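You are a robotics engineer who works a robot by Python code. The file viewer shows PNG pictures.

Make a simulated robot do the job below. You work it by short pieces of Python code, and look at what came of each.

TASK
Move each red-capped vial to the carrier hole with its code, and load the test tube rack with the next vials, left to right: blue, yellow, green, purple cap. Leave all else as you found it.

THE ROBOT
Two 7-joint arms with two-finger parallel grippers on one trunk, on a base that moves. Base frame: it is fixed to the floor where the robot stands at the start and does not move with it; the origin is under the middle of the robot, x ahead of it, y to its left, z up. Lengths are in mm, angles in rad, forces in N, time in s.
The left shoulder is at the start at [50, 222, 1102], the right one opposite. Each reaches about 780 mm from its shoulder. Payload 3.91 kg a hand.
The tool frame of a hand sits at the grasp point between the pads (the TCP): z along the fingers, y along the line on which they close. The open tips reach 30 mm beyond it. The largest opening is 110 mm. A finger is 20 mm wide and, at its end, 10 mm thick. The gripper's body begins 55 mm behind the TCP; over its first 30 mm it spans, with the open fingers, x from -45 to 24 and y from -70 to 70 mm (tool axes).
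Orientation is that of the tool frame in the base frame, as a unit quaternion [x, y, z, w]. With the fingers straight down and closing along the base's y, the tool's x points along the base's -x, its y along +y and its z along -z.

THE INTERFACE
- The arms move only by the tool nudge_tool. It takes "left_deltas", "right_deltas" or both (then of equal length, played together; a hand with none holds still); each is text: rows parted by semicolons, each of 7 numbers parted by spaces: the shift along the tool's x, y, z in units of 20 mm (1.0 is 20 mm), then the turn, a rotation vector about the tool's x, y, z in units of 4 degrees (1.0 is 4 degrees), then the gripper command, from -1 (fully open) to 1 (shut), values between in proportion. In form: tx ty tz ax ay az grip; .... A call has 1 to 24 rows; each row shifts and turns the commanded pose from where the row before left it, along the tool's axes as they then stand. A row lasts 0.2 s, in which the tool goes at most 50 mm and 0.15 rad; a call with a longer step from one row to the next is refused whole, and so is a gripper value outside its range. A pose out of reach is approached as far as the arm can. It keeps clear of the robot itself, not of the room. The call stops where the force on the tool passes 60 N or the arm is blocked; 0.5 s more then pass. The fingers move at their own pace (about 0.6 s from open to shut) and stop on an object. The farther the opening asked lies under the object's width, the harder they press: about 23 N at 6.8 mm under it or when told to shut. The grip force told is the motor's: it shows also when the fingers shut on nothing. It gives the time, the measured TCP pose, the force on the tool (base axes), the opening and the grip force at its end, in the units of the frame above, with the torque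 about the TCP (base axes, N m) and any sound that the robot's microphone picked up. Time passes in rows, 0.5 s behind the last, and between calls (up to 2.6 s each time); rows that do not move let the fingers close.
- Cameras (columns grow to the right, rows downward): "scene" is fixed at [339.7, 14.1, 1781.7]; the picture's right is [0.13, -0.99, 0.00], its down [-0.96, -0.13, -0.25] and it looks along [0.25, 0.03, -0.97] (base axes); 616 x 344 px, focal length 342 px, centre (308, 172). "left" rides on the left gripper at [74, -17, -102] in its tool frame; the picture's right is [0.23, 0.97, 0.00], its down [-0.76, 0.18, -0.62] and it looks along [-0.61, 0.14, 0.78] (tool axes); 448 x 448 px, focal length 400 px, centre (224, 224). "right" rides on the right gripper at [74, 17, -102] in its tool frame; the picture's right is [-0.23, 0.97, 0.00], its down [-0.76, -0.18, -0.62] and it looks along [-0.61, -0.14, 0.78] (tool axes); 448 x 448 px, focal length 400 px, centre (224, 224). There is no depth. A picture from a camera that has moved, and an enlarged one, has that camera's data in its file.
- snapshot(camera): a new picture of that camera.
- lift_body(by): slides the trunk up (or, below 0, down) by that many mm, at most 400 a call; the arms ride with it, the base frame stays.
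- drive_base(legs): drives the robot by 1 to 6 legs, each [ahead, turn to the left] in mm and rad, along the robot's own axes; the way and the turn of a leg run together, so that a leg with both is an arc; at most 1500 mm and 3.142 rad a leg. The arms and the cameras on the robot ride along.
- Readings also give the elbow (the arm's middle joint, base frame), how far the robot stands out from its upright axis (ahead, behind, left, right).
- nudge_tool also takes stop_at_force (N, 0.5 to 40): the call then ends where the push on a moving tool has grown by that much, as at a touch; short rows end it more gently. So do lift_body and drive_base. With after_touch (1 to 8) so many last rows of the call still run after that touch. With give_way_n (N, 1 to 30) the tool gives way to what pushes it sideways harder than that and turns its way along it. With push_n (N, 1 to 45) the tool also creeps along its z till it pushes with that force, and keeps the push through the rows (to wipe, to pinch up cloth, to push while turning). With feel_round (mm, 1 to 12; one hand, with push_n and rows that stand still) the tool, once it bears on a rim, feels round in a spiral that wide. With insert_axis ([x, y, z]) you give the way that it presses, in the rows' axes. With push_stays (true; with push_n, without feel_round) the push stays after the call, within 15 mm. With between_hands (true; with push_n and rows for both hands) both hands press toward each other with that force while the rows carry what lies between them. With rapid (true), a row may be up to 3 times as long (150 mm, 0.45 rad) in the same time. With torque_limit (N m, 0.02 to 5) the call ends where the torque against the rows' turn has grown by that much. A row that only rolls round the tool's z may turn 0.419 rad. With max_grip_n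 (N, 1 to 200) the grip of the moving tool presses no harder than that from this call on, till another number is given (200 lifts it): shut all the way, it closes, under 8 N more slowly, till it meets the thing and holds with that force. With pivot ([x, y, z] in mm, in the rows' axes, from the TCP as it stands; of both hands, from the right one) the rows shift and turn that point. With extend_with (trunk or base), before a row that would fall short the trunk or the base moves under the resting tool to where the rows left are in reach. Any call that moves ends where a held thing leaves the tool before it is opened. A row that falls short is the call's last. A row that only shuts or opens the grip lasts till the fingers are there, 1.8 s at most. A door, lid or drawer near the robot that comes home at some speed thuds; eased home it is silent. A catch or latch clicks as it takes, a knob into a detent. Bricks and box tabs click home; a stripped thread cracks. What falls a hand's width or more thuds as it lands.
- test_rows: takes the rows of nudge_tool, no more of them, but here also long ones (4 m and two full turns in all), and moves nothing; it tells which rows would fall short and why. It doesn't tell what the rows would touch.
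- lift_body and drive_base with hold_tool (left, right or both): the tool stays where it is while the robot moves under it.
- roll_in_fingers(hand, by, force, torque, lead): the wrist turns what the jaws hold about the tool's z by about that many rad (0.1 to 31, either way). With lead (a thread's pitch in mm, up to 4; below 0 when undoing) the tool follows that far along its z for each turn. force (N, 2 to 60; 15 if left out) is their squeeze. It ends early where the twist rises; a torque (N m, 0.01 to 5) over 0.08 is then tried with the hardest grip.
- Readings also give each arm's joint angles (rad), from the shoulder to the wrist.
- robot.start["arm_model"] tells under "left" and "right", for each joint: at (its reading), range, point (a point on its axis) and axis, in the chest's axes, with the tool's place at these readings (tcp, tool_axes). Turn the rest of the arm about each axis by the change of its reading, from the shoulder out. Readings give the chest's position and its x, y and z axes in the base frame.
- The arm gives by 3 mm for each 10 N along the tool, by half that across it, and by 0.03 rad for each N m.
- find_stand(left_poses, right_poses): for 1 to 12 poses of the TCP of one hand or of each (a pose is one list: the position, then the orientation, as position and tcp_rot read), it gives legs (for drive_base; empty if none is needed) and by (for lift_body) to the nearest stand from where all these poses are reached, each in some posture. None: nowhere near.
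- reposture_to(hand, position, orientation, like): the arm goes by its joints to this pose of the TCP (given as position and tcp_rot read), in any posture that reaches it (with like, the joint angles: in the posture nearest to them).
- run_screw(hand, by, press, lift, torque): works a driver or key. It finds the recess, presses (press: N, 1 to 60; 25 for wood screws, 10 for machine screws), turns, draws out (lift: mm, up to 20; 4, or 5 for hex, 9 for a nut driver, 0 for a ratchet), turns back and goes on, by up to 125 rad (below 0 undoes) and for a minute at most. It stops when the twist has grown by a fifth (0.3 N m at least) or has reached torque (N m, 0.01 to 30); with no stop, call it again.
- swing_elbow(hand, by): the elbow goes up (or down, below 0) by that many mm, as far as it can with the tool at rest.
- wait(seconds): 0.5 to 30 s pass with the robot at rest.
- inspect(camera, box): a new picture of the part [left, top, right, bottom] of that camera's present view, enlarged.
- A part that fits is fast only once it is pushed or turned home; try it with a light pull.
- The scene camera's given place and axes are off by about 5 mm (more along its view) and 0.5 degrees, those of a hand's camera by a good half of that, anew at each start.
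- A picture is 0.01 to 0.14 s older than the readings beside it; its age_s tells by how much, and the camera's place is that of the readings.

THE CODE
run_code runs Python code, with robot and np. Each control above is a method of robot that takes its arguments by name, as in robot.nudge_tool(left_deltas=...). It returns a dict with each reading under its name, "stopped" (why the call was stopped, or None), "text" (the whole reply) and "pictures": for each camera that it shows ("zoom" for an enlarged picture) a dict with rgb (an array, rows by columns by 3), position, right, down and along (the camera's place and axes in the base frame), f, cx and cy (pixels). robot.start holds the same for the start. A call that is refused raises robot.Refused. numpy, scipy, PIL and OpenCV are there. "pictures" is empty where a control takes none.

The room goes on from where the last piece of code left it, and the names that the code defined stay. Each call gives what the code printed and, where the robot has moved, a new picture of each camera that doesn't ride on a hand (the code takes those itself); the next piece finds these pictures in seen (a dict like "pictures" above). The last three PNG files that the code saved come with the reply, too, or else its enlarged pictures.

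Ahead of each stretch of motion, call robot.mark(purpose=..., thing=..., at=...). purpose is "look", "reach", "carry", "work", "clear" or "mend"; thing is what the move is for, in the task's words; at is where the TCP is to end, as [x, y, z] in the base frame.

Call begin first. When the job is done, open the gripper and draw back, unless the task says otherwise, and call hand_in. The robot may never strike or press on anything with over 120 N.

Request:
begin()

```text
The code runs in /workdir/runs/start0.
t: 0.0
left_position: [373.9, 156.5, 1108.2]
left_tcp_rot: [0.0, 1.0, 0.0, 0.0]
left_wrist_force: [-0.4, 0.0, 0.7]
left_moment: [0.01, 0.05, 0.01]
left_finger_gap: 110.1
left_grasp_force: 0.1
left_joint angles: [1.908, 0.712, -1.307, 1.855, -1.166, 1.944, -1.885]
left_elbow: [268.9, 401.5, 1187.5]
right_position: [392.7, -88.9, 1168.7]
right_tcp_rot: [0.0, 1.0, 0.001, 0.0]
right_wrist_force: [-0.2, -0.4, -0.3]
right_moment: [-0.01, 0.02, 0.04]
right_finger_gap: 109.9
right_grasp_force: 0.1
right_joint angles: [2.154, 0.45, -1.487, 1.534, -1.033, 1.902, -1.941]
right_elbow: [280.9, -332.9, 1258.2]
trunk travel left (down, up): [-344.0, 138.0]
robot x, y, heading: [-1.3, -5.4, 0.001]
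stands out: [439.0, 293.0, 468.0, 397.0]
chest position: [0.1, -0.2, 1102.3]
chest axes: [[1.0, 0.0, 0.0], [0.0, 1.0, 0.0], [0.0, 0.0, 1.0]]
at 0 s; pictures: scene
```

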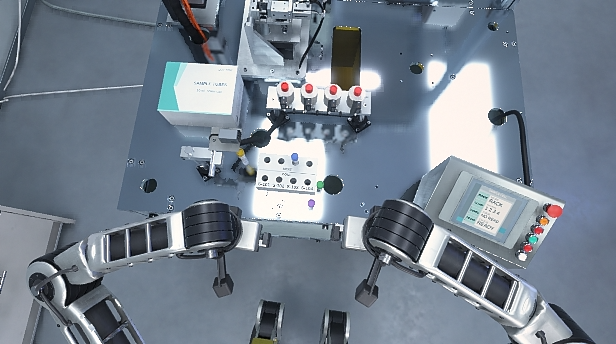

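```python
from PIL import Image
import numpy as np
print(robot.start.keys())
print(robot.start['pictures']['scene'].keys())
for k,v in robot.start['pictures']['scene'].items():
    if k!='rgb': print(k,v)
r=robot.inspect(camera='scene',box=[230,60,390,220])
z=r['pictures']['zoom']; print(z['rgb'].shape, {k:v for k,v in z.items() if k!='rgb'})
r2=robot.inspect(camera='scene',box=[260,70,380,140])
r3=robot.inspect(camera='scene',box=[230,135,340,220])
print(robot.start['arm_model'])
```

```text
dict_keys(['stopped', 'text', 't', 'left_position', 'left_tcp_rot', 'left_wrist_force', 'left_moment', 'left_finger_gap', 'left_grasp_force', 'left_joint angles', 'left_elbow', 'right_position', 'right_tcp_rot', 'right_wrist_force', 'right_moment', 'right_finger_gap', 'right_grasp_force', 'right_joint angles', 'right_elbow', 'trunk travel left (down, up)', 'robot x, y, heading', 'stands out', 'chest position', 'chest axes', 'pictures', 'arm_model'])
dict_keys(['position', 'right', 'down', 'along', 'f', 'cx', 'cy', 'age_s', 'rgb'])
position [ 339.7   14.1 1781.7]
right [ 0.1318 -0.9913  0.    ]
down [-0.9592 -0.1275 -0.2522]
along [ 0.25    0.0332 -0.9677]
f 341.9
cx 308.0
cy 172.0
age_s 0.085
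(344, 616, 3) {'position': array([ 339.7,   14.1, 1781.7]), 'right': array([ 0.1318, -0.9913,  0.    ]), 'down': array([-0.9592, -0.1275, -0.2522]), 'along': array([ 0.25  ,  0.0332, -0.9677]), 'f': 735.0, 'cx': 303.7, 'cy': 240.8, 'age_s': 0.085}
{'left': {'at': [1.90677, 0.71175, -1.30673, 1.85546, -1.16571, 1.94482, -1.88408], 'range': [[-1.15192, 2.96706], [-0.40143, 2.56563], [-2.56563, 2.56563], [0.03491, 2.51327], [-2.86234, 2.86234], [-2.00713, 2.00713], [-3.00197, 3.00197]], 'point': [[50.0, 157.8, 0.0], [50.0, 222.2, 0.0], [113.8, 280.6, 22.3], [272.9, 402.0, 83.4], [316.0, 328.9, 124.5], [372.4, 155.6, 196.1], [372.5, 155.6, 141.1]], 'axis': [[0.0, -1.0, 0.0], [-0.3297, 0.0, 0.9441], [-0.7148, -0.6532, -0.2497], [0.4793, -0.1976, -0.8551], [-0.2879, 0.885, -0.3659], [0.9509, 0.3096, 0.0005], [-0.0006, 0.0004, 1.0]], 'slides': [False, False, False, False, False, False, False], 'tcp': [372.5, 155.5, 6.1], 'tool_axes': [[-1.0, -0.0014, -0.0006], [-0.0014, 1.0, -0.0004], [0.0006, -0.0004, -1.0]]}, 'right': {'at': [2.15409, 0.45047, -1.48772, 1.53449, -1.03323, 1.90258, -1.94133], 'range': [[-1.15192, 2.96706], [-0.40143, 2.56563], [-2.56563, 2.56563], [0.03491, 2.51327], [-2.86234, 2.86234], [-2.00713, 2.00713], [-3.00197, 3.00197]], 'point': [[50.0, -157.8, 0.0], [50.0, -222.2, 0.0], [117.1, -261.1, 44.3], [279.9, -333.9, 153.7], [326.4, -262.1, 193.5], [393.7, -89.6, 257.3], [393.7, -89.6, 202.3]], 'axis': [[0.0, -1.0, 0.0], [0.5508, 0.0, -0.8347], [0.7514, -0.4354, 0.4958], [-0.5791, -0.0748, 0.8119], [0.3435, 0.8807, 0.3261], [-0.9316, 0.3635, -0.0003], [0.0004, 0.0003, -1.0]], 'slides': [False, False, False, False, False, False, False], 'tcp': [393.7, -89.5, 67.3], 'tool_axes': [[-1.0, 0.0014, -0.0004], [0.0014, 1.0, 0.0003], [0.0004, 0.0003, -1.0]]}}
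at 0 s; pictures: 002_zoom.png, 003_zoom.png, 004_zoom.png
```

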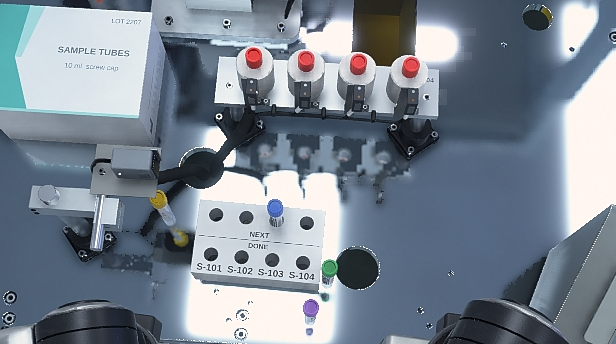

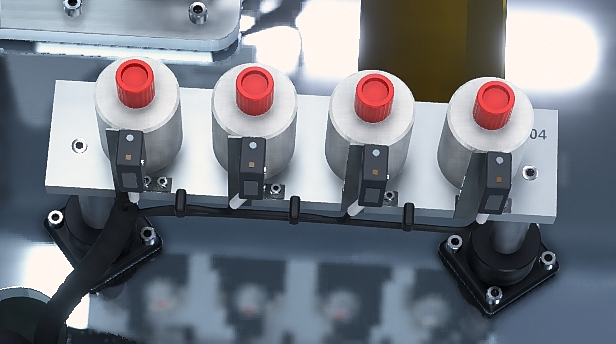

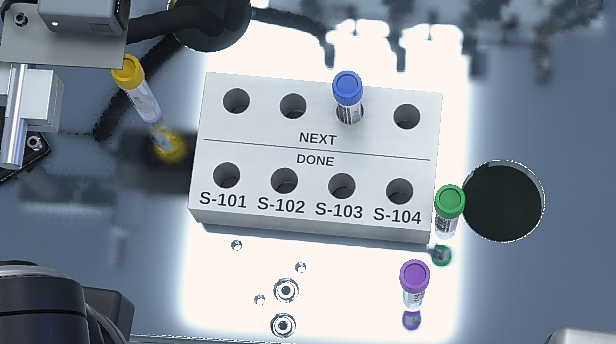

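```python
def save(p,name,scale=1):
    im=Image.fromarray(p['rgb'])
    if scale!=1: im=im.resize((int(im.width*scale),int(im.height*scale)),Image.LANCZOS)
    im.save(name)
r=robot.inspect(camera='scene',box=[430,165,570,265]); save(r['pictures']['zoom'],'a.png',2)
r=robot.inspect(camera='scene',box=[170,115,290,190]); save(r['pictures']['zoom'],'b.png',2)
r=robot.inspect(camera='scene',box=[150,0,400,140]); save(r['pictures']['zoom'],'c.png',2)
```

```text
at 0 s; pictures: a.png, b.png, c.png
```

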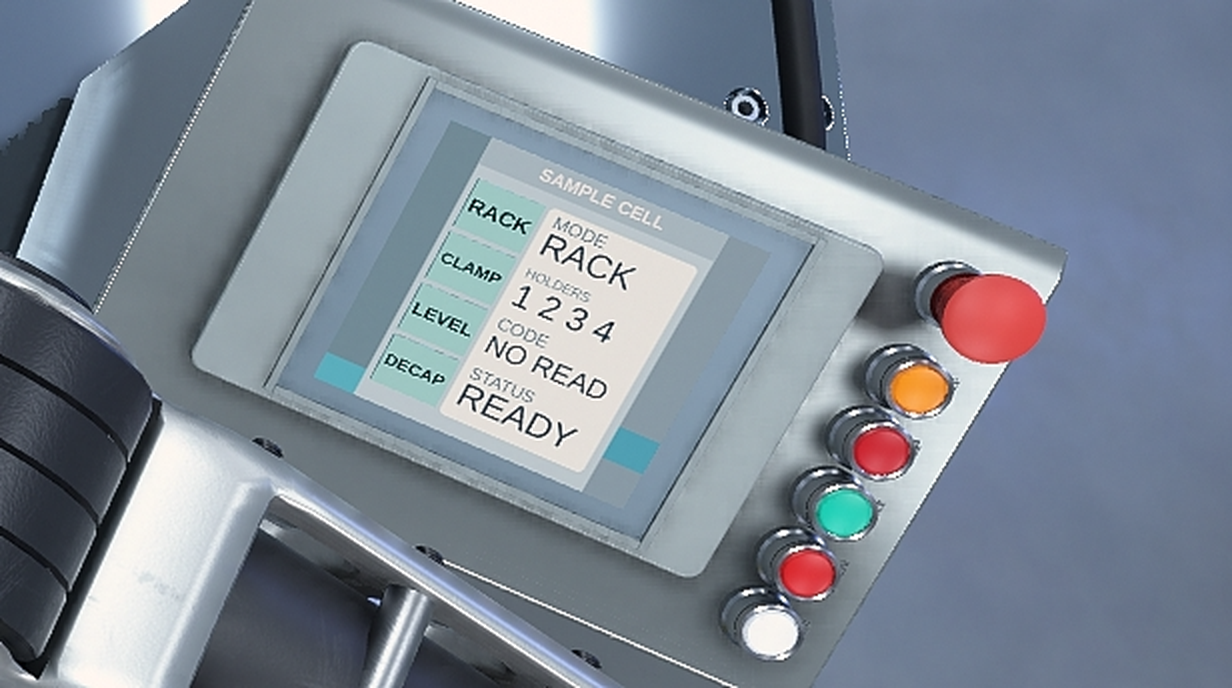

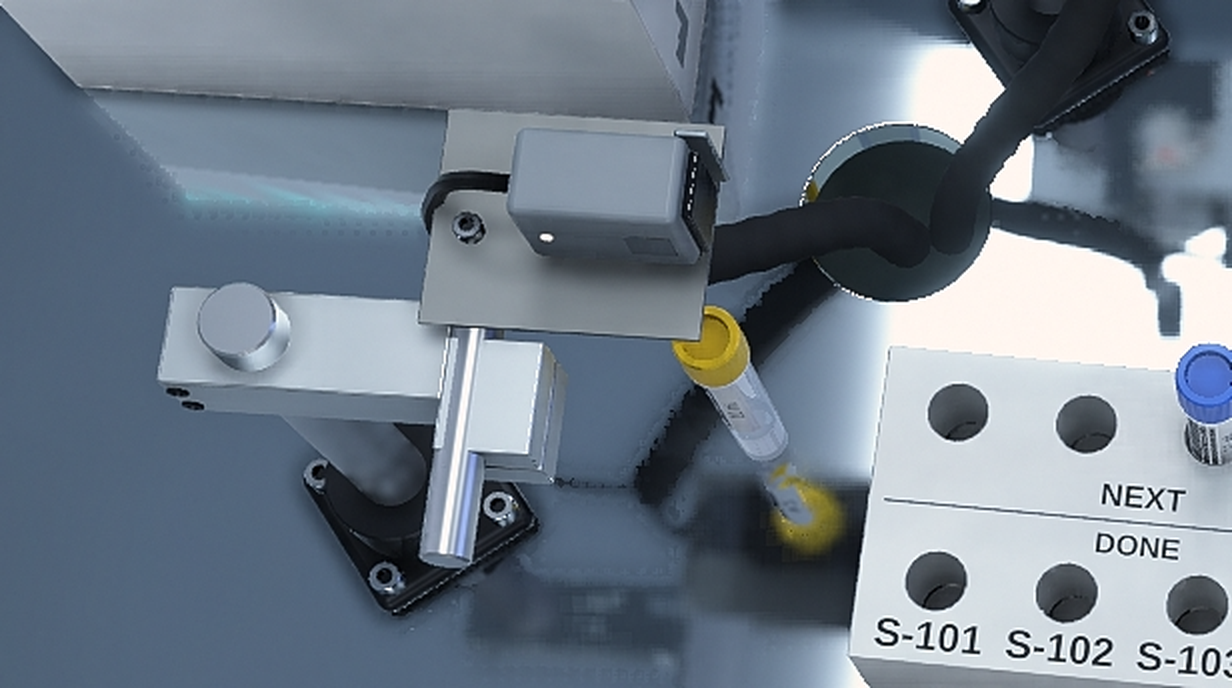

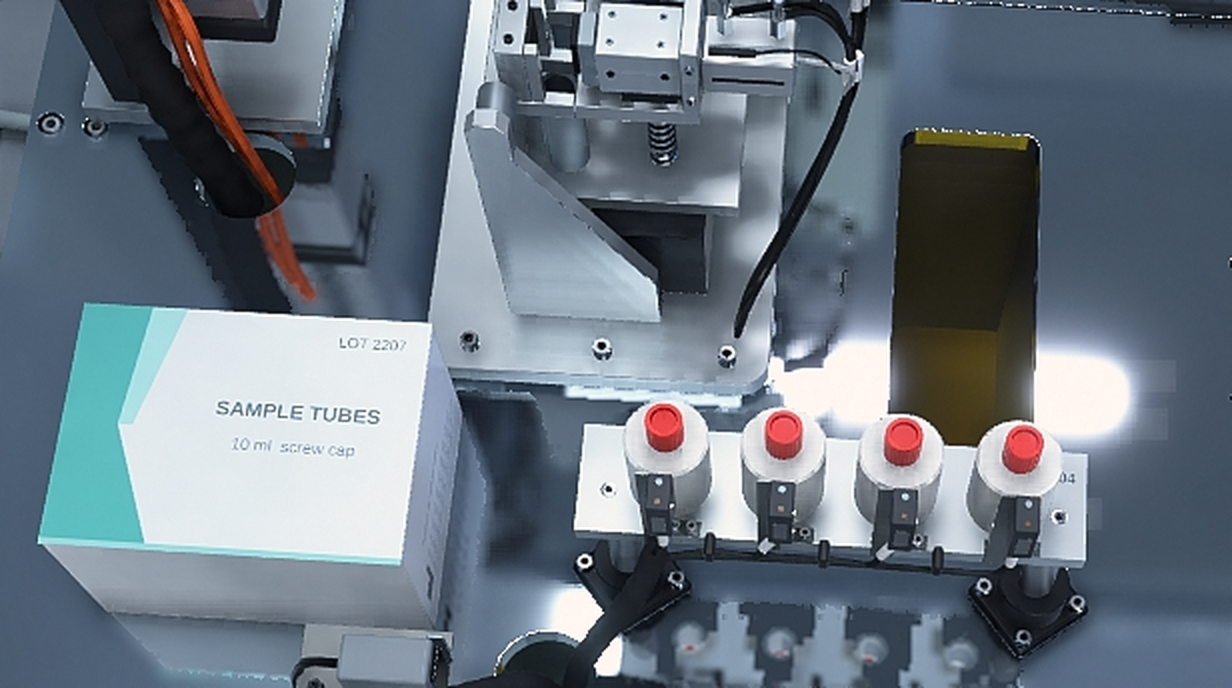

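```python
L0=robot.snapshot(camera='left')['pictures']['left']; save(L0,'l.png',2)
R0=robot.snapshot(camera='right')['pictures']['right']; save(R0,'r.png',2)
S0=robot.snapshot(camera='scene')['pictures']['scene']; save(S0,'s.png',2)
for p in (L0,R0): print({k:v for k,v in p.items() if k!='rgb'})
```

```text
{'position': array([ 298.3,  138.1, 1212. ]), 'right': array([-2.282e-01,  9.736e-01,  2.000e-04]), 'down': array([0.7611, 0.1782, 0.6237]), 'along': array([ 0.6072,  0.1425, -0.7816]), 'f': 400.3, 'cx': 224.0, 'cy': 224.0, 'age_s': 0.103}
{'position': array([ 321.3,  -71.9, 1270.8]), 'right': array([ 2.292e-01,  9.734e-01, -6.000e-04]), 'down': array([ 0.761 , -0.1788,  0.6237]), 'along': array([ 0.6069, -0.1433, -0.7816]), 'f': 400.3, 'cx': 224.0, 'cy': 224.0, 'age_s': 0.092}
at 0 s; pictures: l.png, r.png, s.png
```

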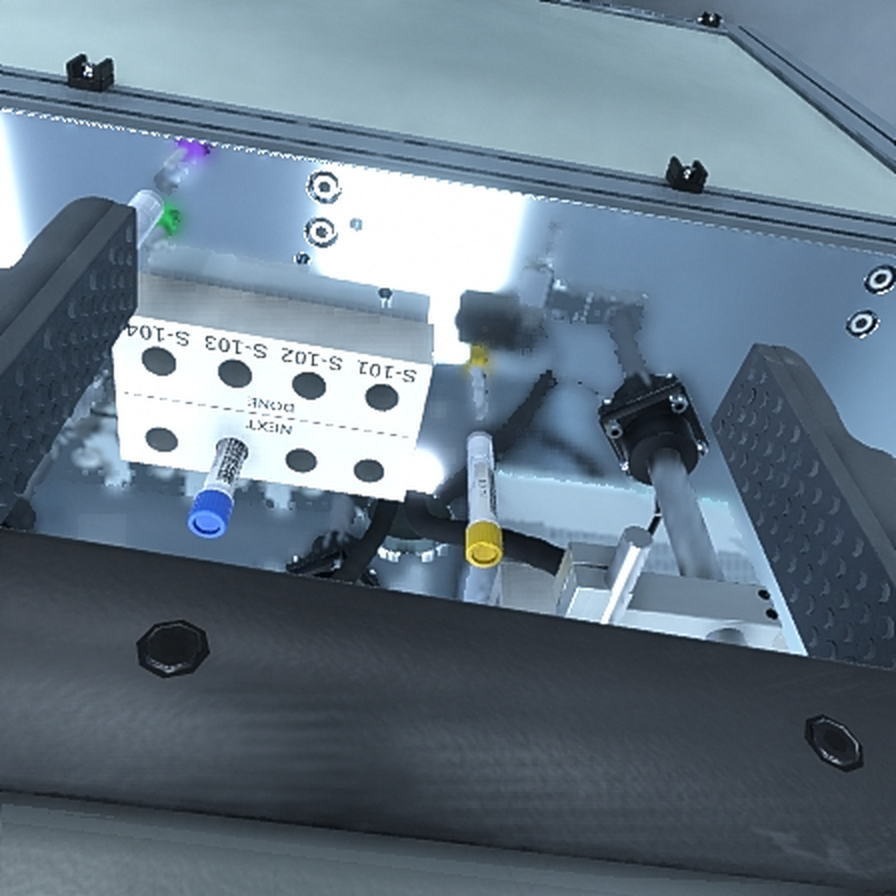

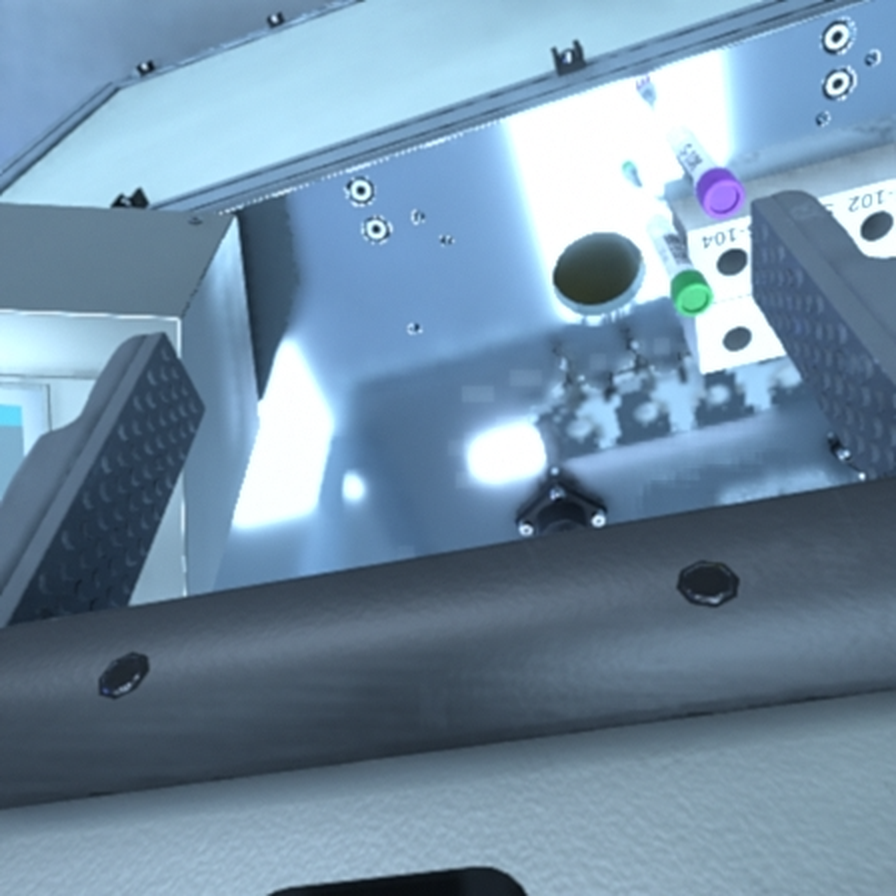

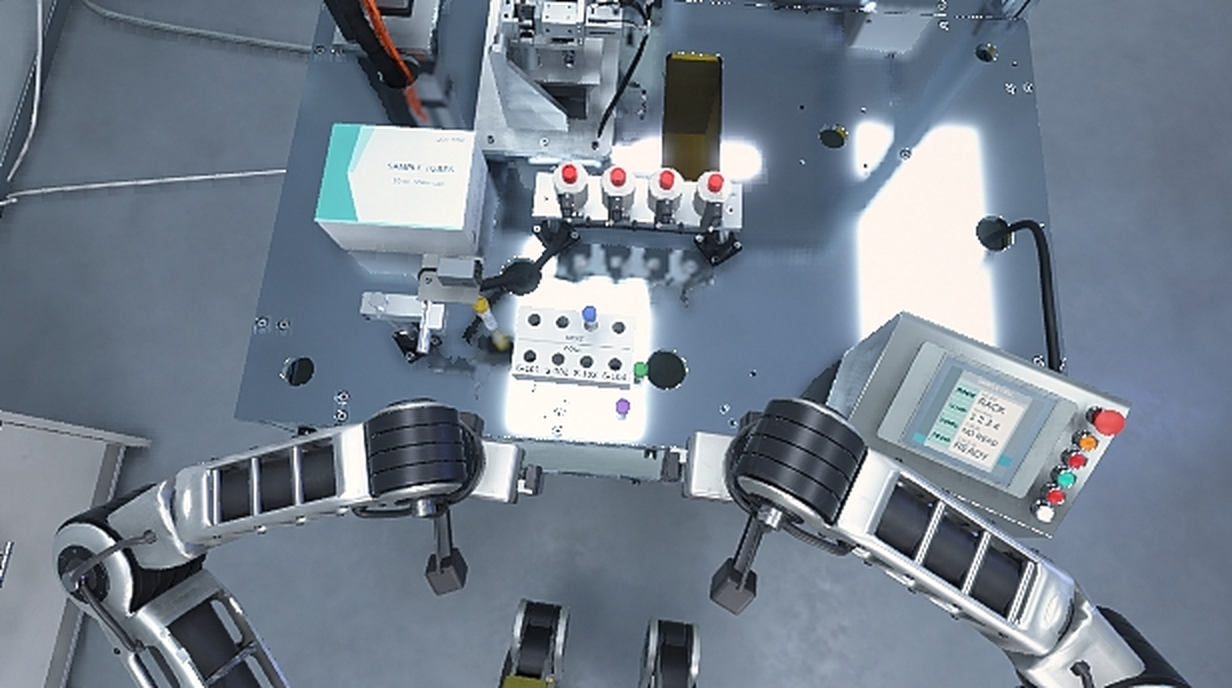

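```python
import cv2
from scipy.spatial.transform import Rotation as Rot
from scipy.optimize import least_squares
def ray(p,u,v):
    d=p['along']+p['right']*(u-p['cx'])/p['f']+p['down']*(v-p['cy'])/p['f']
    return np.array(p['position'],float), d/np.linalg.norm(d)
def proj(p,X):
    d=np.array(X,float)-p['position']
    z=d@p['along']
    return np.stack([p['cx']+p['f']*(d@p['right'])/z, p['cy']+p['f']*(d@p['down'])/z],-1)
def tri(obs):
    A=np.zeros((3,3));b=np.zeros(3);rs=[]
    for p,u,v in obs:
        o,d=ray(p,u,v);M=np.eye(3)-np.outer(d,d);A+=M;b+=M@o;rs.append((o,M))
    X=np.linalg.solve(A,b)
    return X,[round(float(np.linalg.norm(M@(X-o))),1) for o,M in rs]
def onz(p,u,v,z):
    o,d=ray(p,u,v);return o+d*(z-o[2])/d[2]
def zoom(cam,box):
    return robot.inspect(camera=cam,box=[int(b) for b in box])['pictures']['zoom']
np.set_printoptions(precision=2,suppress=True)
Zs1=zoom('scene',[230,140,340,215]); save(Zs1,'a.png',2)
Zl1=zoom('left',[50,130,270,300]); save(Zl1,'b.png',2)
Zr1=zoom('right',[270,10,448,190]); save(Zr1,'c.png',2)
for p in (Zs1,Zl1,Zr1): print(p['rgb'].shape,p['f'],p['cx'],p['cy'])
```

```text
(344, 616, 3) 1568.0 413.5 146.8
(448, 448, 3) 815.2 354.3 242.3
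(448, 448, 3) 996.3 -109.5 532.6
at 0 s; pictures: a.png, b.png, c.png
```

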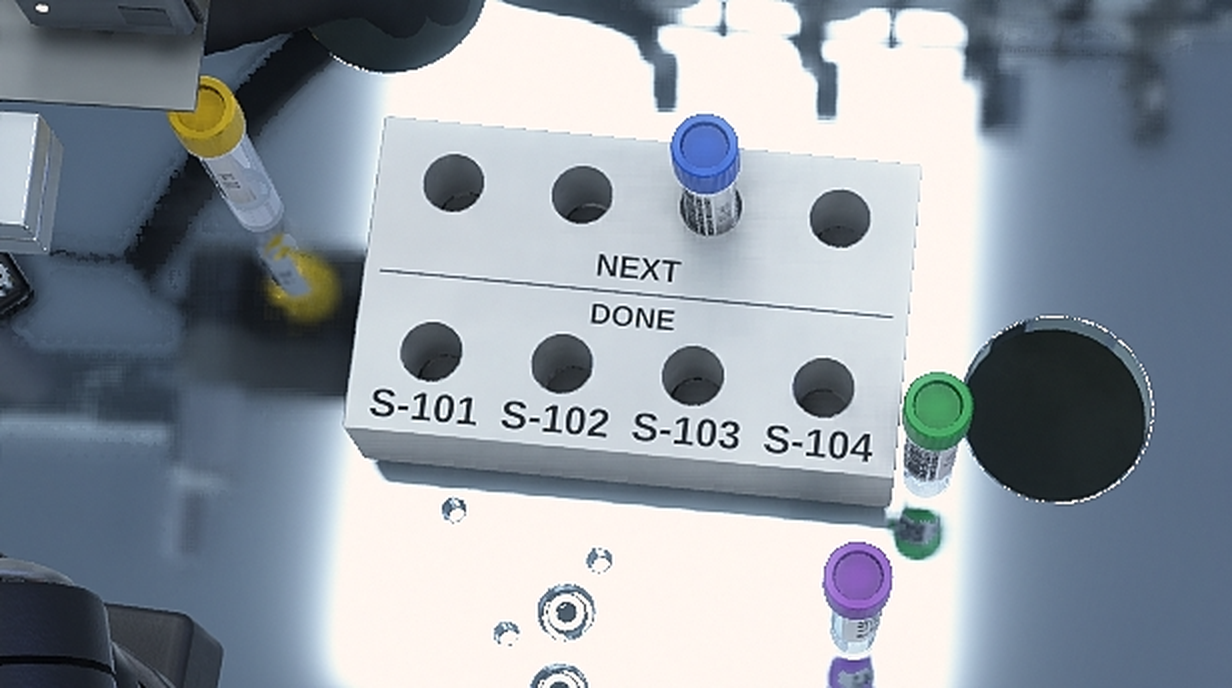

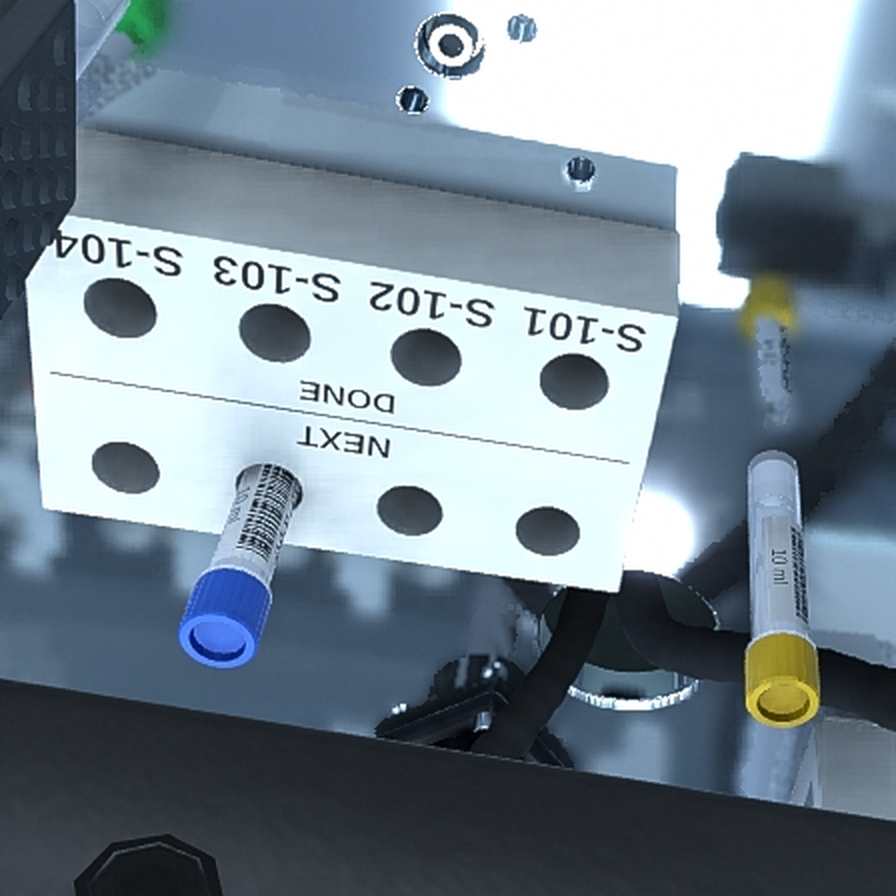

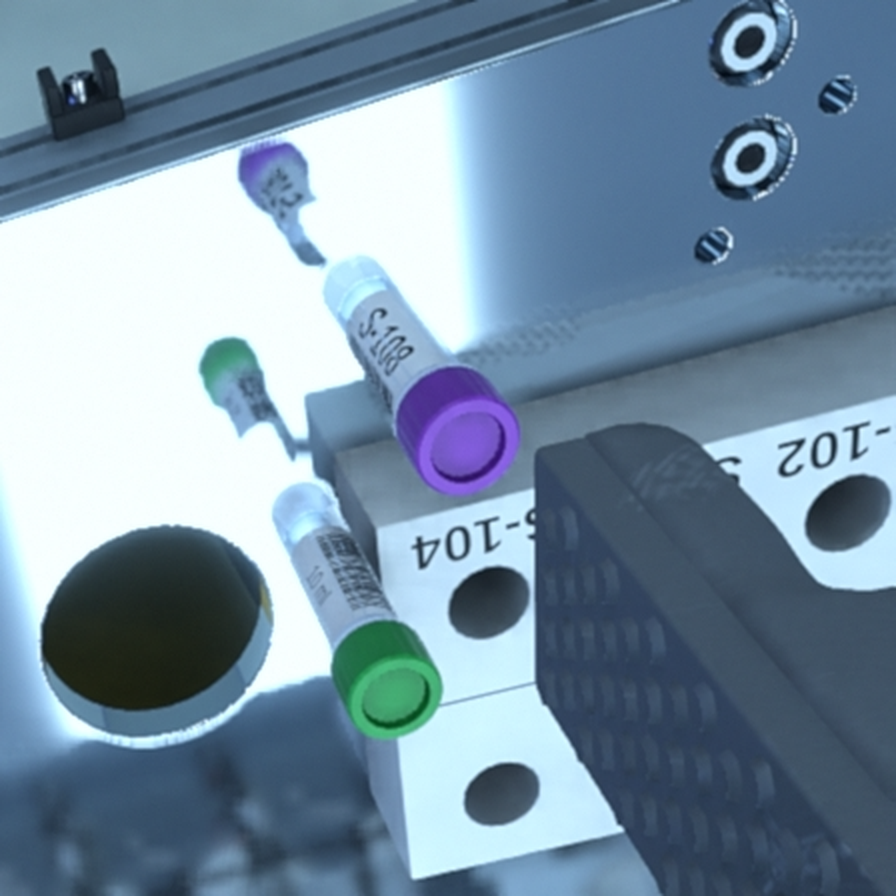

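```python
OBS={}
def add(name,p,cam,x,y,s=2):
    OBS.setdefault(name,[]).append((p,x/s,y/s,cam))
for n,(x,y) in dict(D1=(431,351),D2=(562,363),D3=(693,375.5),D4=(823.5,387.5),N1=(453.5,182.5),N2=(582,195),N4=(840,218.5),blue=(705,146),yellow=(203,107),green=(938.5,404.5),purple=(858,576),t1=(454,510),t2=(599,559),t3=(506,633),t4=(566,612),cFL=(344,426),cBL=(386,116),cBR=(921,165),cFR=(895,477),hole=(1058,409)).items(): add(n,Zs1,'scene',x,y)
for n,(x,y) in dict(D1=(574,381),D2=(426,357),D3=(275,332.5),D4=(120,307.5),N1=(547.5,531),N2=(409,510.5),N4=(125.5,467.5),blue=(218,638),yellow=(782.5,701),t1=(580,170),t2=(413,100),t3=(521,28),t4=(450,45),cFL=(677,317),cBL=(620,592),cBR=(43,507)).items(): add(n,Zl1,'left',x,y)
for n,(x,y) in dict(D2=(848,512),D4=(489,602),N4=(502,793),green=(394,696),purple=(467,447),t2=(714,245),t3=(837,95),t4=(753,158),cBR=(412,879),cFR=(380,528),hole=(156,637)).items(): add(n,Zr1,'right',x,y)
for n,o in OBS.items():
    X,e=tri([a[:3] for a in o]); print(n,X,e,[a[3] for a in o])
```

```text
D1 [543.07 160.44 864.44] [0.9, 0.9] ['scene', 'left']
D2 [550.37 120.34 850.36] [3.8, 3.0, 3.7] ['scene', 'left', 'right']
D3 [546.8   82.48 862.18] [0.2, 0.2] ['scene', 'left']
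D4 [552.16  41.12 853.1 ] [2.7, 2.2, 2.9] ['scene', 'left', 'right']
N1 [596.73 162.53 862.41] [0.9, 0.9] ['scene', 'left']
N2 [597.98 123.39 862.5 ] [0.5, 0.5] ['scene', 'left']
N4 [604.98  43.32 853.29] [2.2, 2.5, 2.9] ['scene', 'left', 'right']
blue [601.4   84.09 918.95] [0.2, 0.2] ['scene', 'left']
yellow [595.24 229.1  914.9 ] [1.5, 1.5] ['scene', 'left']
green [538.75   6.68 905.31] [1.8, 1.8] ['scene', 'right']
purple [487.2   22.47 906.89] [2.8, 2.8] ['scene', 'right']
t1 [502.54 151.73 827.08] [0.3, 0.3] ['scene', 'left']
t2 [500.06 104.44 806.46] [4.4, 2.8, 3.6] ['scene', 'left', 'right']
t3 [474.13 129.57 804.36] [5.2, 3.1, 3.9] ['scene', 'left', 'right']
t4 [482.69 112.06 805.82] [4.9, 2.8, 3.8] ['scene', 'left', 'right']
cFL [516.57 182.06 866.29] [0.9, 0.9] ['scene', 'left']
cBL [615.37 186.83 861.65] [0.8, 0.8] ['scene', 'left']
cBR [624.97  20.85 853.6 ] [1.9, 2.2, 2.7] ['scene', 'left', 'right']
cFR [526.77  16.46 853.56] [2.0, 2.0] ['scene', 'right']
hole [562.32 -31.46 815.65] [1.7, 1.7] ['scene', 'right']
at 0 s; pictures: none, as the robot has not moved
```

```python
Zs2=zoom('scene',[270,72,372,129]); save(Zs2,'a.png',2)
Zs3=zoom('scene',[240,150,342,207]); save(Zs3,'b.png',2)
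Zs4=zoom('scene',[200,230,420,344]); save(Zs4,'c.png',2)
for p in (Zs2,Zs3): print(p['rgb'].shape,p['f'],p['cx'],p['cy'])
```

```text
(344, 616, 3) 2063.1 229.5 603.5
(344, 616, 3) 2063.1 410.6 132.8
at 0 s; pictures: a.png, b.png, c.png
```

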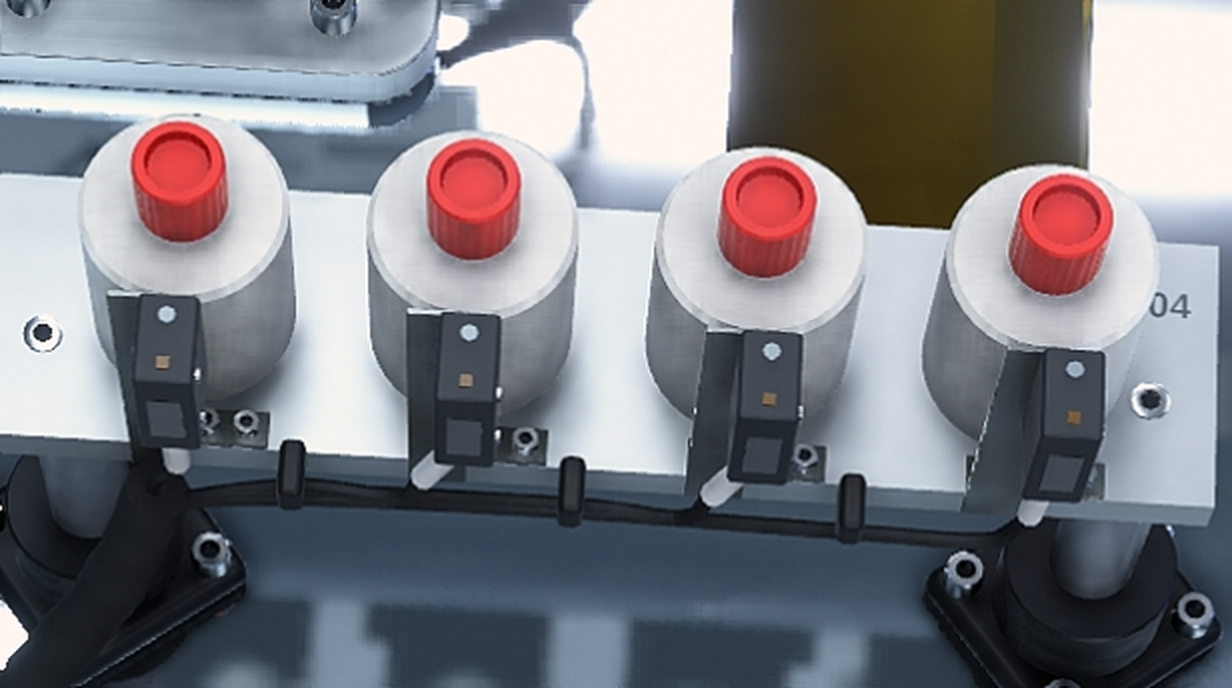

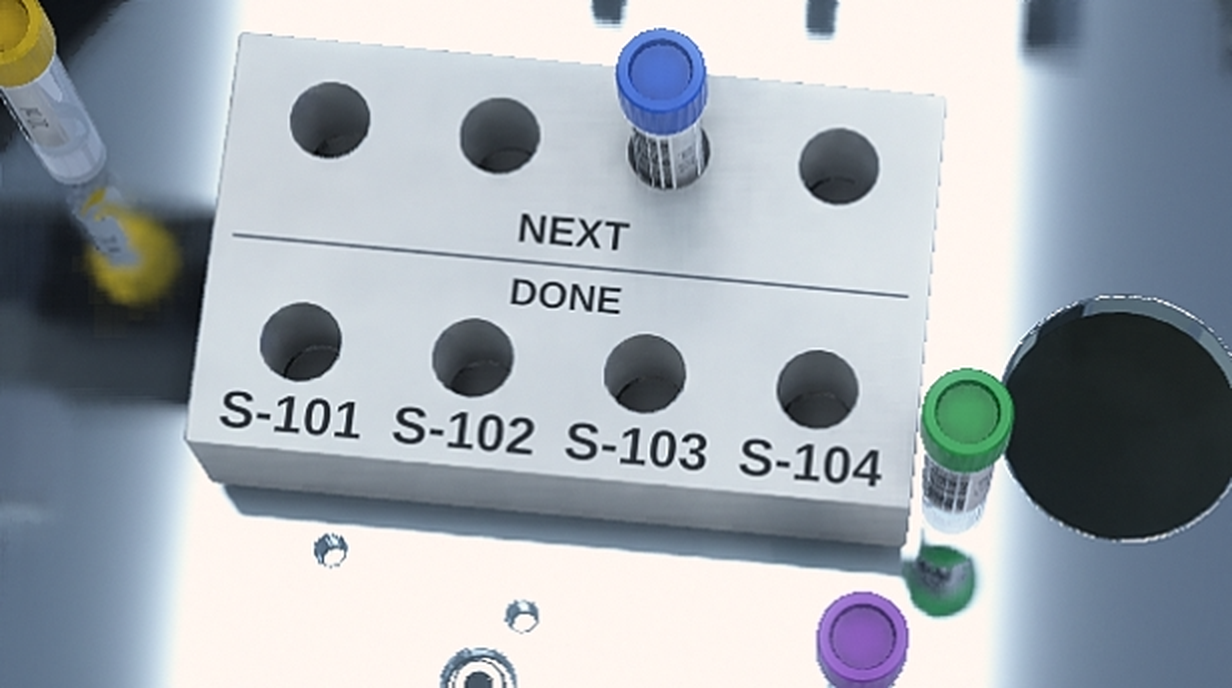

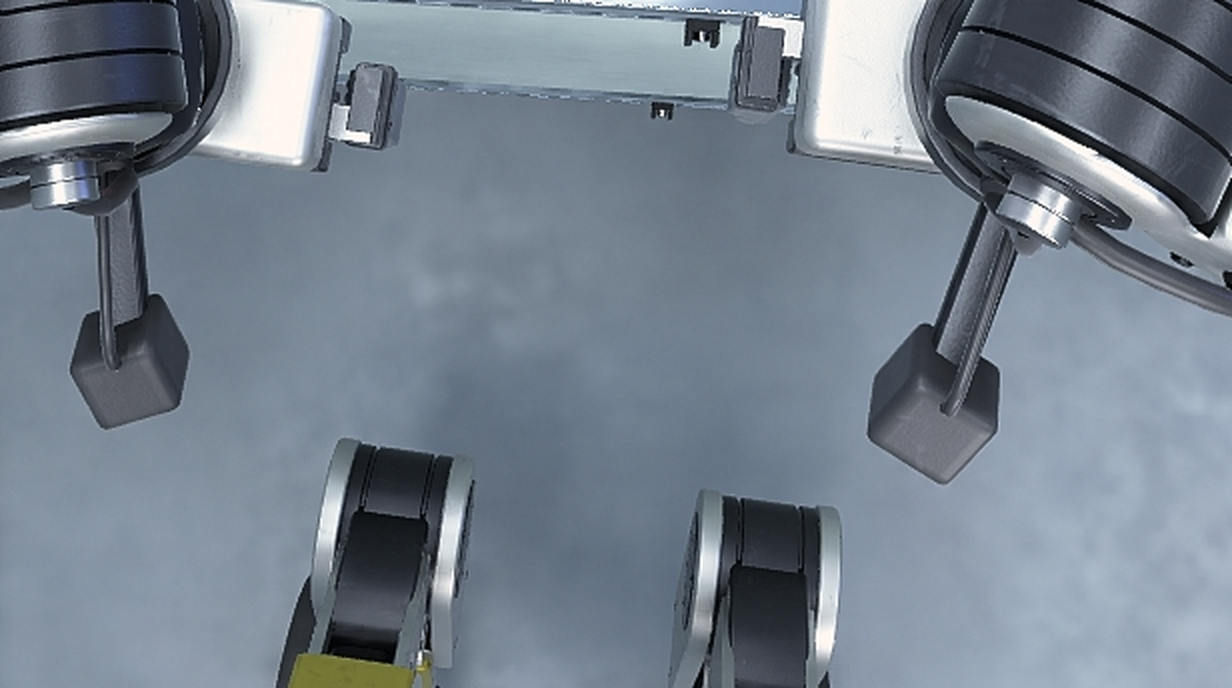

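```python
Zs5=zoom('scene',[170,120,272,185]); save(Zs5,'a.png',2)
Zl2=zoom('left',[220,170,410,340]); save(Zl2,'b.png',2)
Zl3=zoom('left',[80,205,150,275]); save(Zl3,'c.png',2)
```

```text
at 0 s; pictures: a.png, b.png, c.png
```

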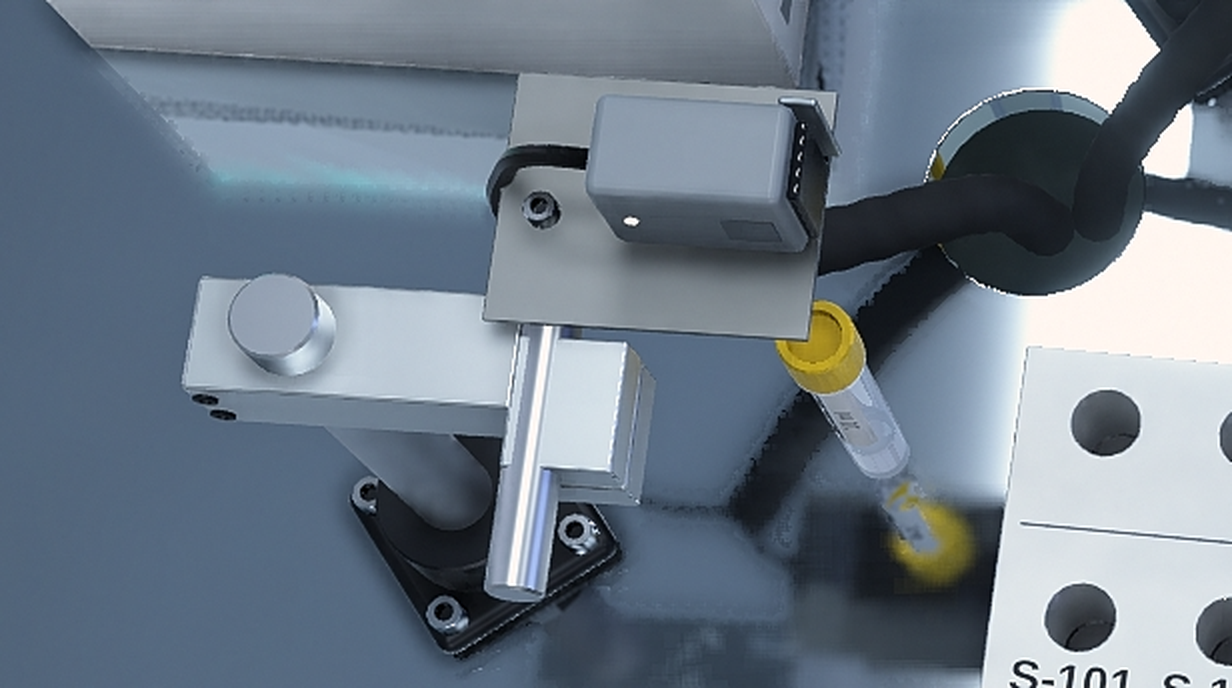

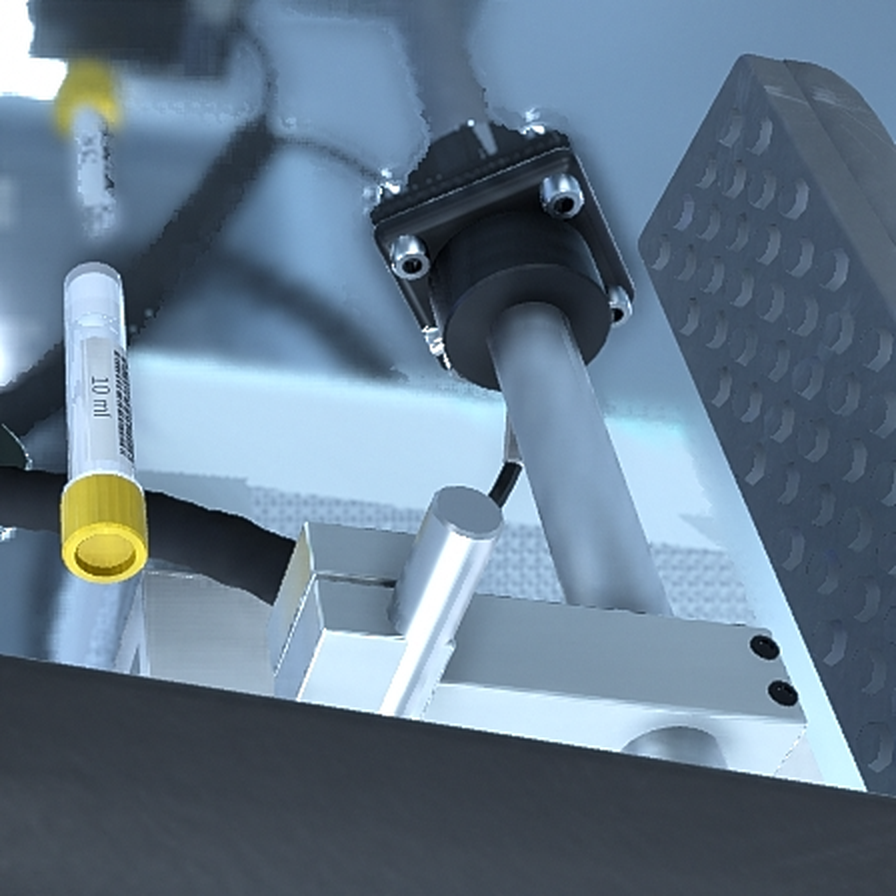

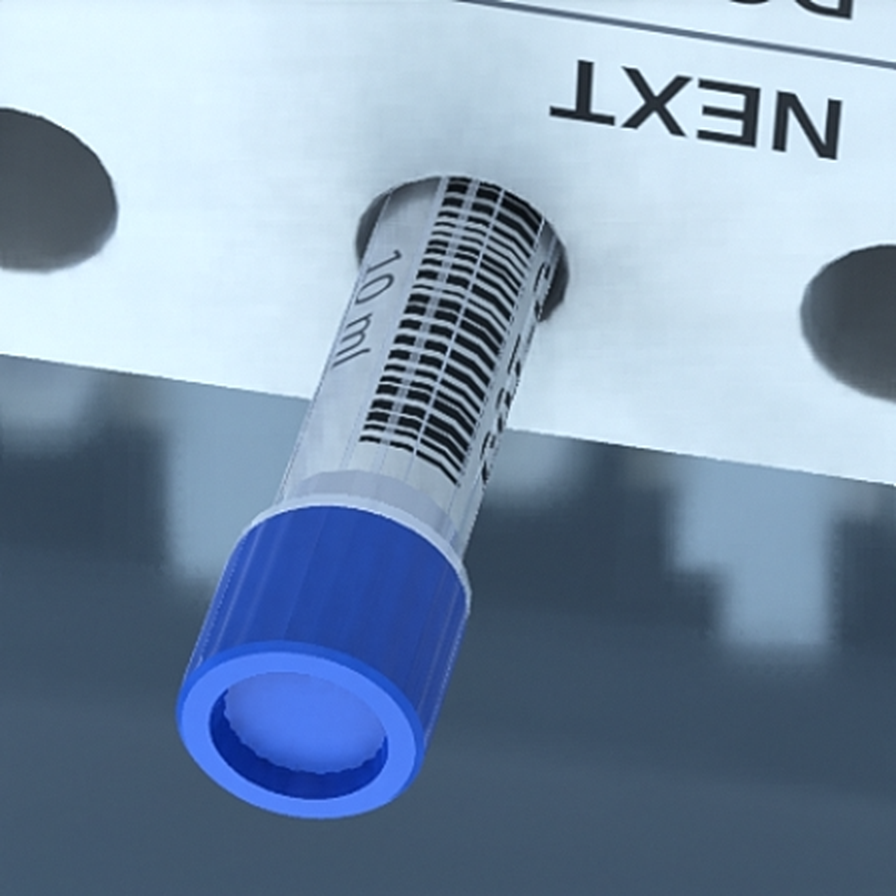

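```python
for n,a,b in [('rodend',(516,593),(468,513)),('blkc',(612,470),(325,628)),('armc',(183,389),(806,722)),('sc1',(205,399),(783,692)),('sc2',(223,414),(764,646)),('bolt1',(444,613),(565,203)),('bolt2',(575,530),(411,264))]:
    add(n,Zs5,'scene',*a); add(n,Zl2,'left',*b)
    print(n,*tri([o[:3] for o in OBS[n]]))
for z in (960,980,1000):
    print(z,[onz(Zs5,x/2,y/2,z) for x,y in [(808,338),(838,92),(484,320)]])
for i,(x,y) in enumerate([(178,165),(474,182),(769,199),(1065,216)]):
    add('R%d'%(i+1),Zs2,'scene',x,y)
    print(onz(Zs2,x/2,y/2,995))
def Q(yaw,tilt=None):
    R=Rot.from_euler('z',yaw,degrees=True)*Rot.from_quat([0,1,0,0])
    return R
def pose(p,yaw): return list(map(float,p))+list(map(float,Q(yaw).as_quat()))
r=robot.find_stand(left_poses=[pose([755,130,1005],0),pose([765,-55,1005],0),pose([765,-55,1110],0),pose([487,22,925],0),pose([595,229,925],0),pose([548,42,930],-60)])
print(r['text'])
r=robot.find_stand(left_poses=[pose([755,130,1005],0),pose([758,68,1110],0),pose([595,229,925],0),pose([548,42,930],0)],right_poses=[pose([765,-55,1110],0),pose([762,5,1110],0),pose([543,160,930],0)])
print(r['text'])
```

```text
rodend [506.93 269.4  979.01] [2.2, 2.2]
blkc [537.41 252.77 982.42] [1.7, 1.7]
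armc [545.7  355.57 977.91] [3.1, 3.1]
sc1 [545.64 352.92 971.09] [3.0, 3.0]
sc2 [545.47 352.7  959.53] [3.0, 3.0]
bolt1 [528.91 332.49 836.41] [3.0, 3.0]
bolt2 [555.91 302.46 836.  ] [2.7, 2.7]
960 [array([580.94, 221.36, 960.  ]), array([643.58, 225.55, 960.  ]), array([575.19, 298.82, 960.  ])]
980 [array([575.07, 216.31, 980.  ]), array([636.19, 220.4 , 980.  ]), array([569.46, 291.89, 980.  ])]
1000 [array([ 569.2 ,  211.27, 1000.  ]), array([ 628.79,  215.25, 1000.  ]), array([ 563.73,  284.96, 1000.  ])]
[760.24 129.76 995.  ]
[764.54  67.36 995.  ]
[768.81   5.31 995.  ]
[773.09 -56.81 995.  ]
legs: [[0.0, -0.983], [270.4, 0.0], [0.0, -0.065]]
by: 100.0
legs: None
by: None
at 0 s; pictures: scene
```

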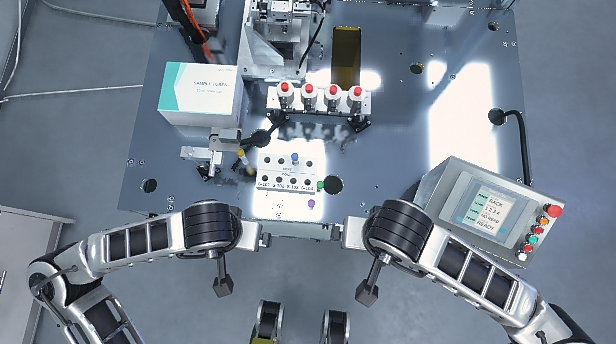

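```python
from scipy.spatial.transform import Slerp
r=robot.snapshot(camera='right'); print(r['text']); print(r.keys())
R0q=Rot.from_quat([0,1,0,0])
def ORI(yaw,tilt): return Rot.from_euler('z',yaw,degrees=True)*Rot.from_euler('y',-tilt,degrees=True)*R0q
def rows_from(p0,R0,poses):
    out=[];p=np.array(p0,float);R=R0
    for q,S,g in poses:
        t=R.inv().apply(np.array(q,float)-p)/20
        a=np.degrees((R.inv()*S).as_rotvec())/4
        out.append(' '.join('%.4f'%x for x in (*t,*a,g)))
        p=np.array(q,float);R=S
    return '; '.join(out)
st=robot.start
pR=np.array(st['right_position']);RR=Rot.from_quat(st['right_tcp_rot'])
for d in (150,180):
    sh=np.array([d,0,0])
    W=[([748,125,1105],25,35),([748,125,1003],25,35),([748,125,1105],25,35),([532,160,1000],2,35),([532,160,925],2,35),([532,160,1000],2,35),([762,-60,1105],15,35),([762,-60,1003],15,35),([537,42,1000],2,35),([537,42,925],2,35),([590,150,960],70,50),([590,212,918],70,50),([590,150,1000],70,50),([748,60,1105],25,50),([531,0,920],50,35),([531,0,1020],50,35),([478,15,920],45,35)]
    r=robot.test_rows(right_deltas=rows_from(pR,RR,[(np.array(p)-sh,ORI(y,t),-1) for p,y,t in W]))
    print(d,r['text'])
```

```text
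taken
dict_keys(['stopped', 'text', 'taken', 'pictures'])
150 right hand would fall short: row 4, 5, 6, 7, 13, 14, 15 (row 4: the arm would meet the other arm; short by 169.0 mm and 0.279 rad; another posture of the arm reaches the last pose; with extend_with the robot looks for a place from which the rows are in reach)
180 right hand would fall short: row 4, 5, 6, 7, 13, 14, 15 (row 4: the arm would meet the other arm; short by 194.0 mm and 0.332 rad; another posture of the arm reaches the last pose; with extend_with the robot looks for a place from which the rows are in reach)
at 0 s; pictures: scene
```

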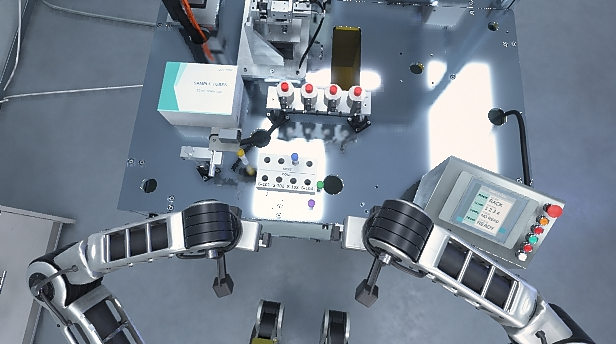

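```python
pL=np.array(st['left_position']);RL=Rot.from_quat(st['left_tcp_rot'])
def cam_in_tool(p,pos,R):
    return R.inv().apply(p['position']-pos), R.inv().apply(np.array([p['right'],p['down'],p['along']]))
CT={'left':cam_in_tool(L0,pL,RL),'right':cam_in_tool(R0,pR,RR)}
print(CT)
def camat(h,pos,R):
    t,A=CT[h];A=R.apply(A)
    return dict(position=np.array(pos)+R.apply(t),right=A[0],down=A[1],along=A[2],f=400.3,cx=224,cy=224)
AM=st['arm_model']
def FK(h,q):
    m=AM[h];R=np.eye(3);t=np.zeros(3);pts=[]
    for i in range(7):
        a=np.array(m['axis'][i]);a=a/np.linalg.norm(a);c=np.array(m['point'][i])
        pts.append(R@c+t)
        Ri=Rot.from_rotvec(a*(q[i]-m['at'][i])).as_matrix()
        t=t+R@(c-Ri@c);R=R@Ri
    return R@np.array(m['tcp'])+t, R@np.array(m['tool_axes']).T, np.array(pts)
def IK(h,p,R,q0,chest):
    rg=np.array(AM[h]['range']);q0=np.clip(q0,rg[:,0]+1e-3,rg[:,1]-1e-3)
    def f(q):
        a,B,_=FK(h,q);return np.r_[a+chest-p,200*(Rot.from_matrix(B)*R.inv()).as_rotvec(),0.5*(q-q0)]
    s=least_squares(f,q0,bounds=(rg[:,0],rg[:,1]));return s.x,np.linalg.norm(s.fun[:6]),FK(h,s.x)[2][3]+chest
T=dict(D1=[543,160,862],D4=[548,42,862],R1=[760,130,975],R4=[773,-57,975],R1u=[760,130,1060],R4u=[773,-57,1060],pur=[487,22,910],yel=[595,229,912],D1u=[543,160,950])
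for P,y,t in [([560,300,1200],-85,15),([570,300,1200],-90,18),([590,310,1190],-95,18)]:
    c=camat('left',P,ORI(y,t));print(c['position'],{k:proj(c,v).round().tolist() for k,v in T.items()})
    print(IK('left',np.array(P),ORI(y,t),np.array(st['left_joint angles']),np.array([170,0,1102])))
```

```text
{'left': (array([  75.6,  -18.4, -103.8]), array([[ 0.23,  0.97, -0.  ],
       [-0.76,  0.18, -0.62],
       [-0.61,  0.14,  0.78]])), 'right': (array([  71.4 ,   17.2 , -102.07]), array([[-0.23,  0.97,  0.  ],
       [-0.76, -0.18, -0.62],
       [-0.61, -0.14,  0.78]]))}
[ 532.96  397.91 1280.7 ] {'D1': [189.0, 40.0], 'D4': [171.0, 123.0], 'R1': [363.0, 184.0], 'R4': [298.0, 267.0], 'R1u': [376.0, 249.0], 'R4u': [301.0, 322.0], 'pur': [115.0, 146.0], 'yel': [256.0, 19.0], 'D1u': [179.0, 89.0]}
(array([ 1.74,  0.99, -0.78,  1.87, -1.07,  2.01, -3.  ]), np.float64(127.68593801618132), array([ 389.91,  463.52, 1145.18]))
[ 551.6   403.98 1275.36] {'D1': [194.0, 24.0], 'D4': [184.0, 109.0], 'R1': [380.0, 161.0], 'R4': [319.0, 249.0], 'R1u': [394.0, 229.0], 'R4u': [323.0, 304.0], 'pur': [129.0, 136.0], 'yel': [258.0, -4.0], 'D1u': [183.0, 75.0]}
(array([ 1.64,  0.96, -0.66,  1.86, -1.07,  2.01, -3.  ]), np.float64(141.98553814629494), array([ 399.9 ,  458.32, 1131.23]))
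[ 580.73  415.18 1265.36] {'D1': [185.0, 39.0], 'D4': [184.0, 122.0], 'R1': [380.0, 164.0], 'R4': [329.0, 254.0], 'R1u': [394.0, 234.0], 'R4u': [334.0, 311.0], 'pur': [131.0, 152.0], 'yel': [241.0, 8.0], 'D1u': [173.0, 91.0]}
(array([ 1.59,  0.94, -0.63,  1.85, -1.1 ,  2.01, -3.  ]), np.float64(167.10988260980244), array([ 404.94,  455.38, 1121.82]))
at 0 s; pictures: none, as the robot has not moved
```

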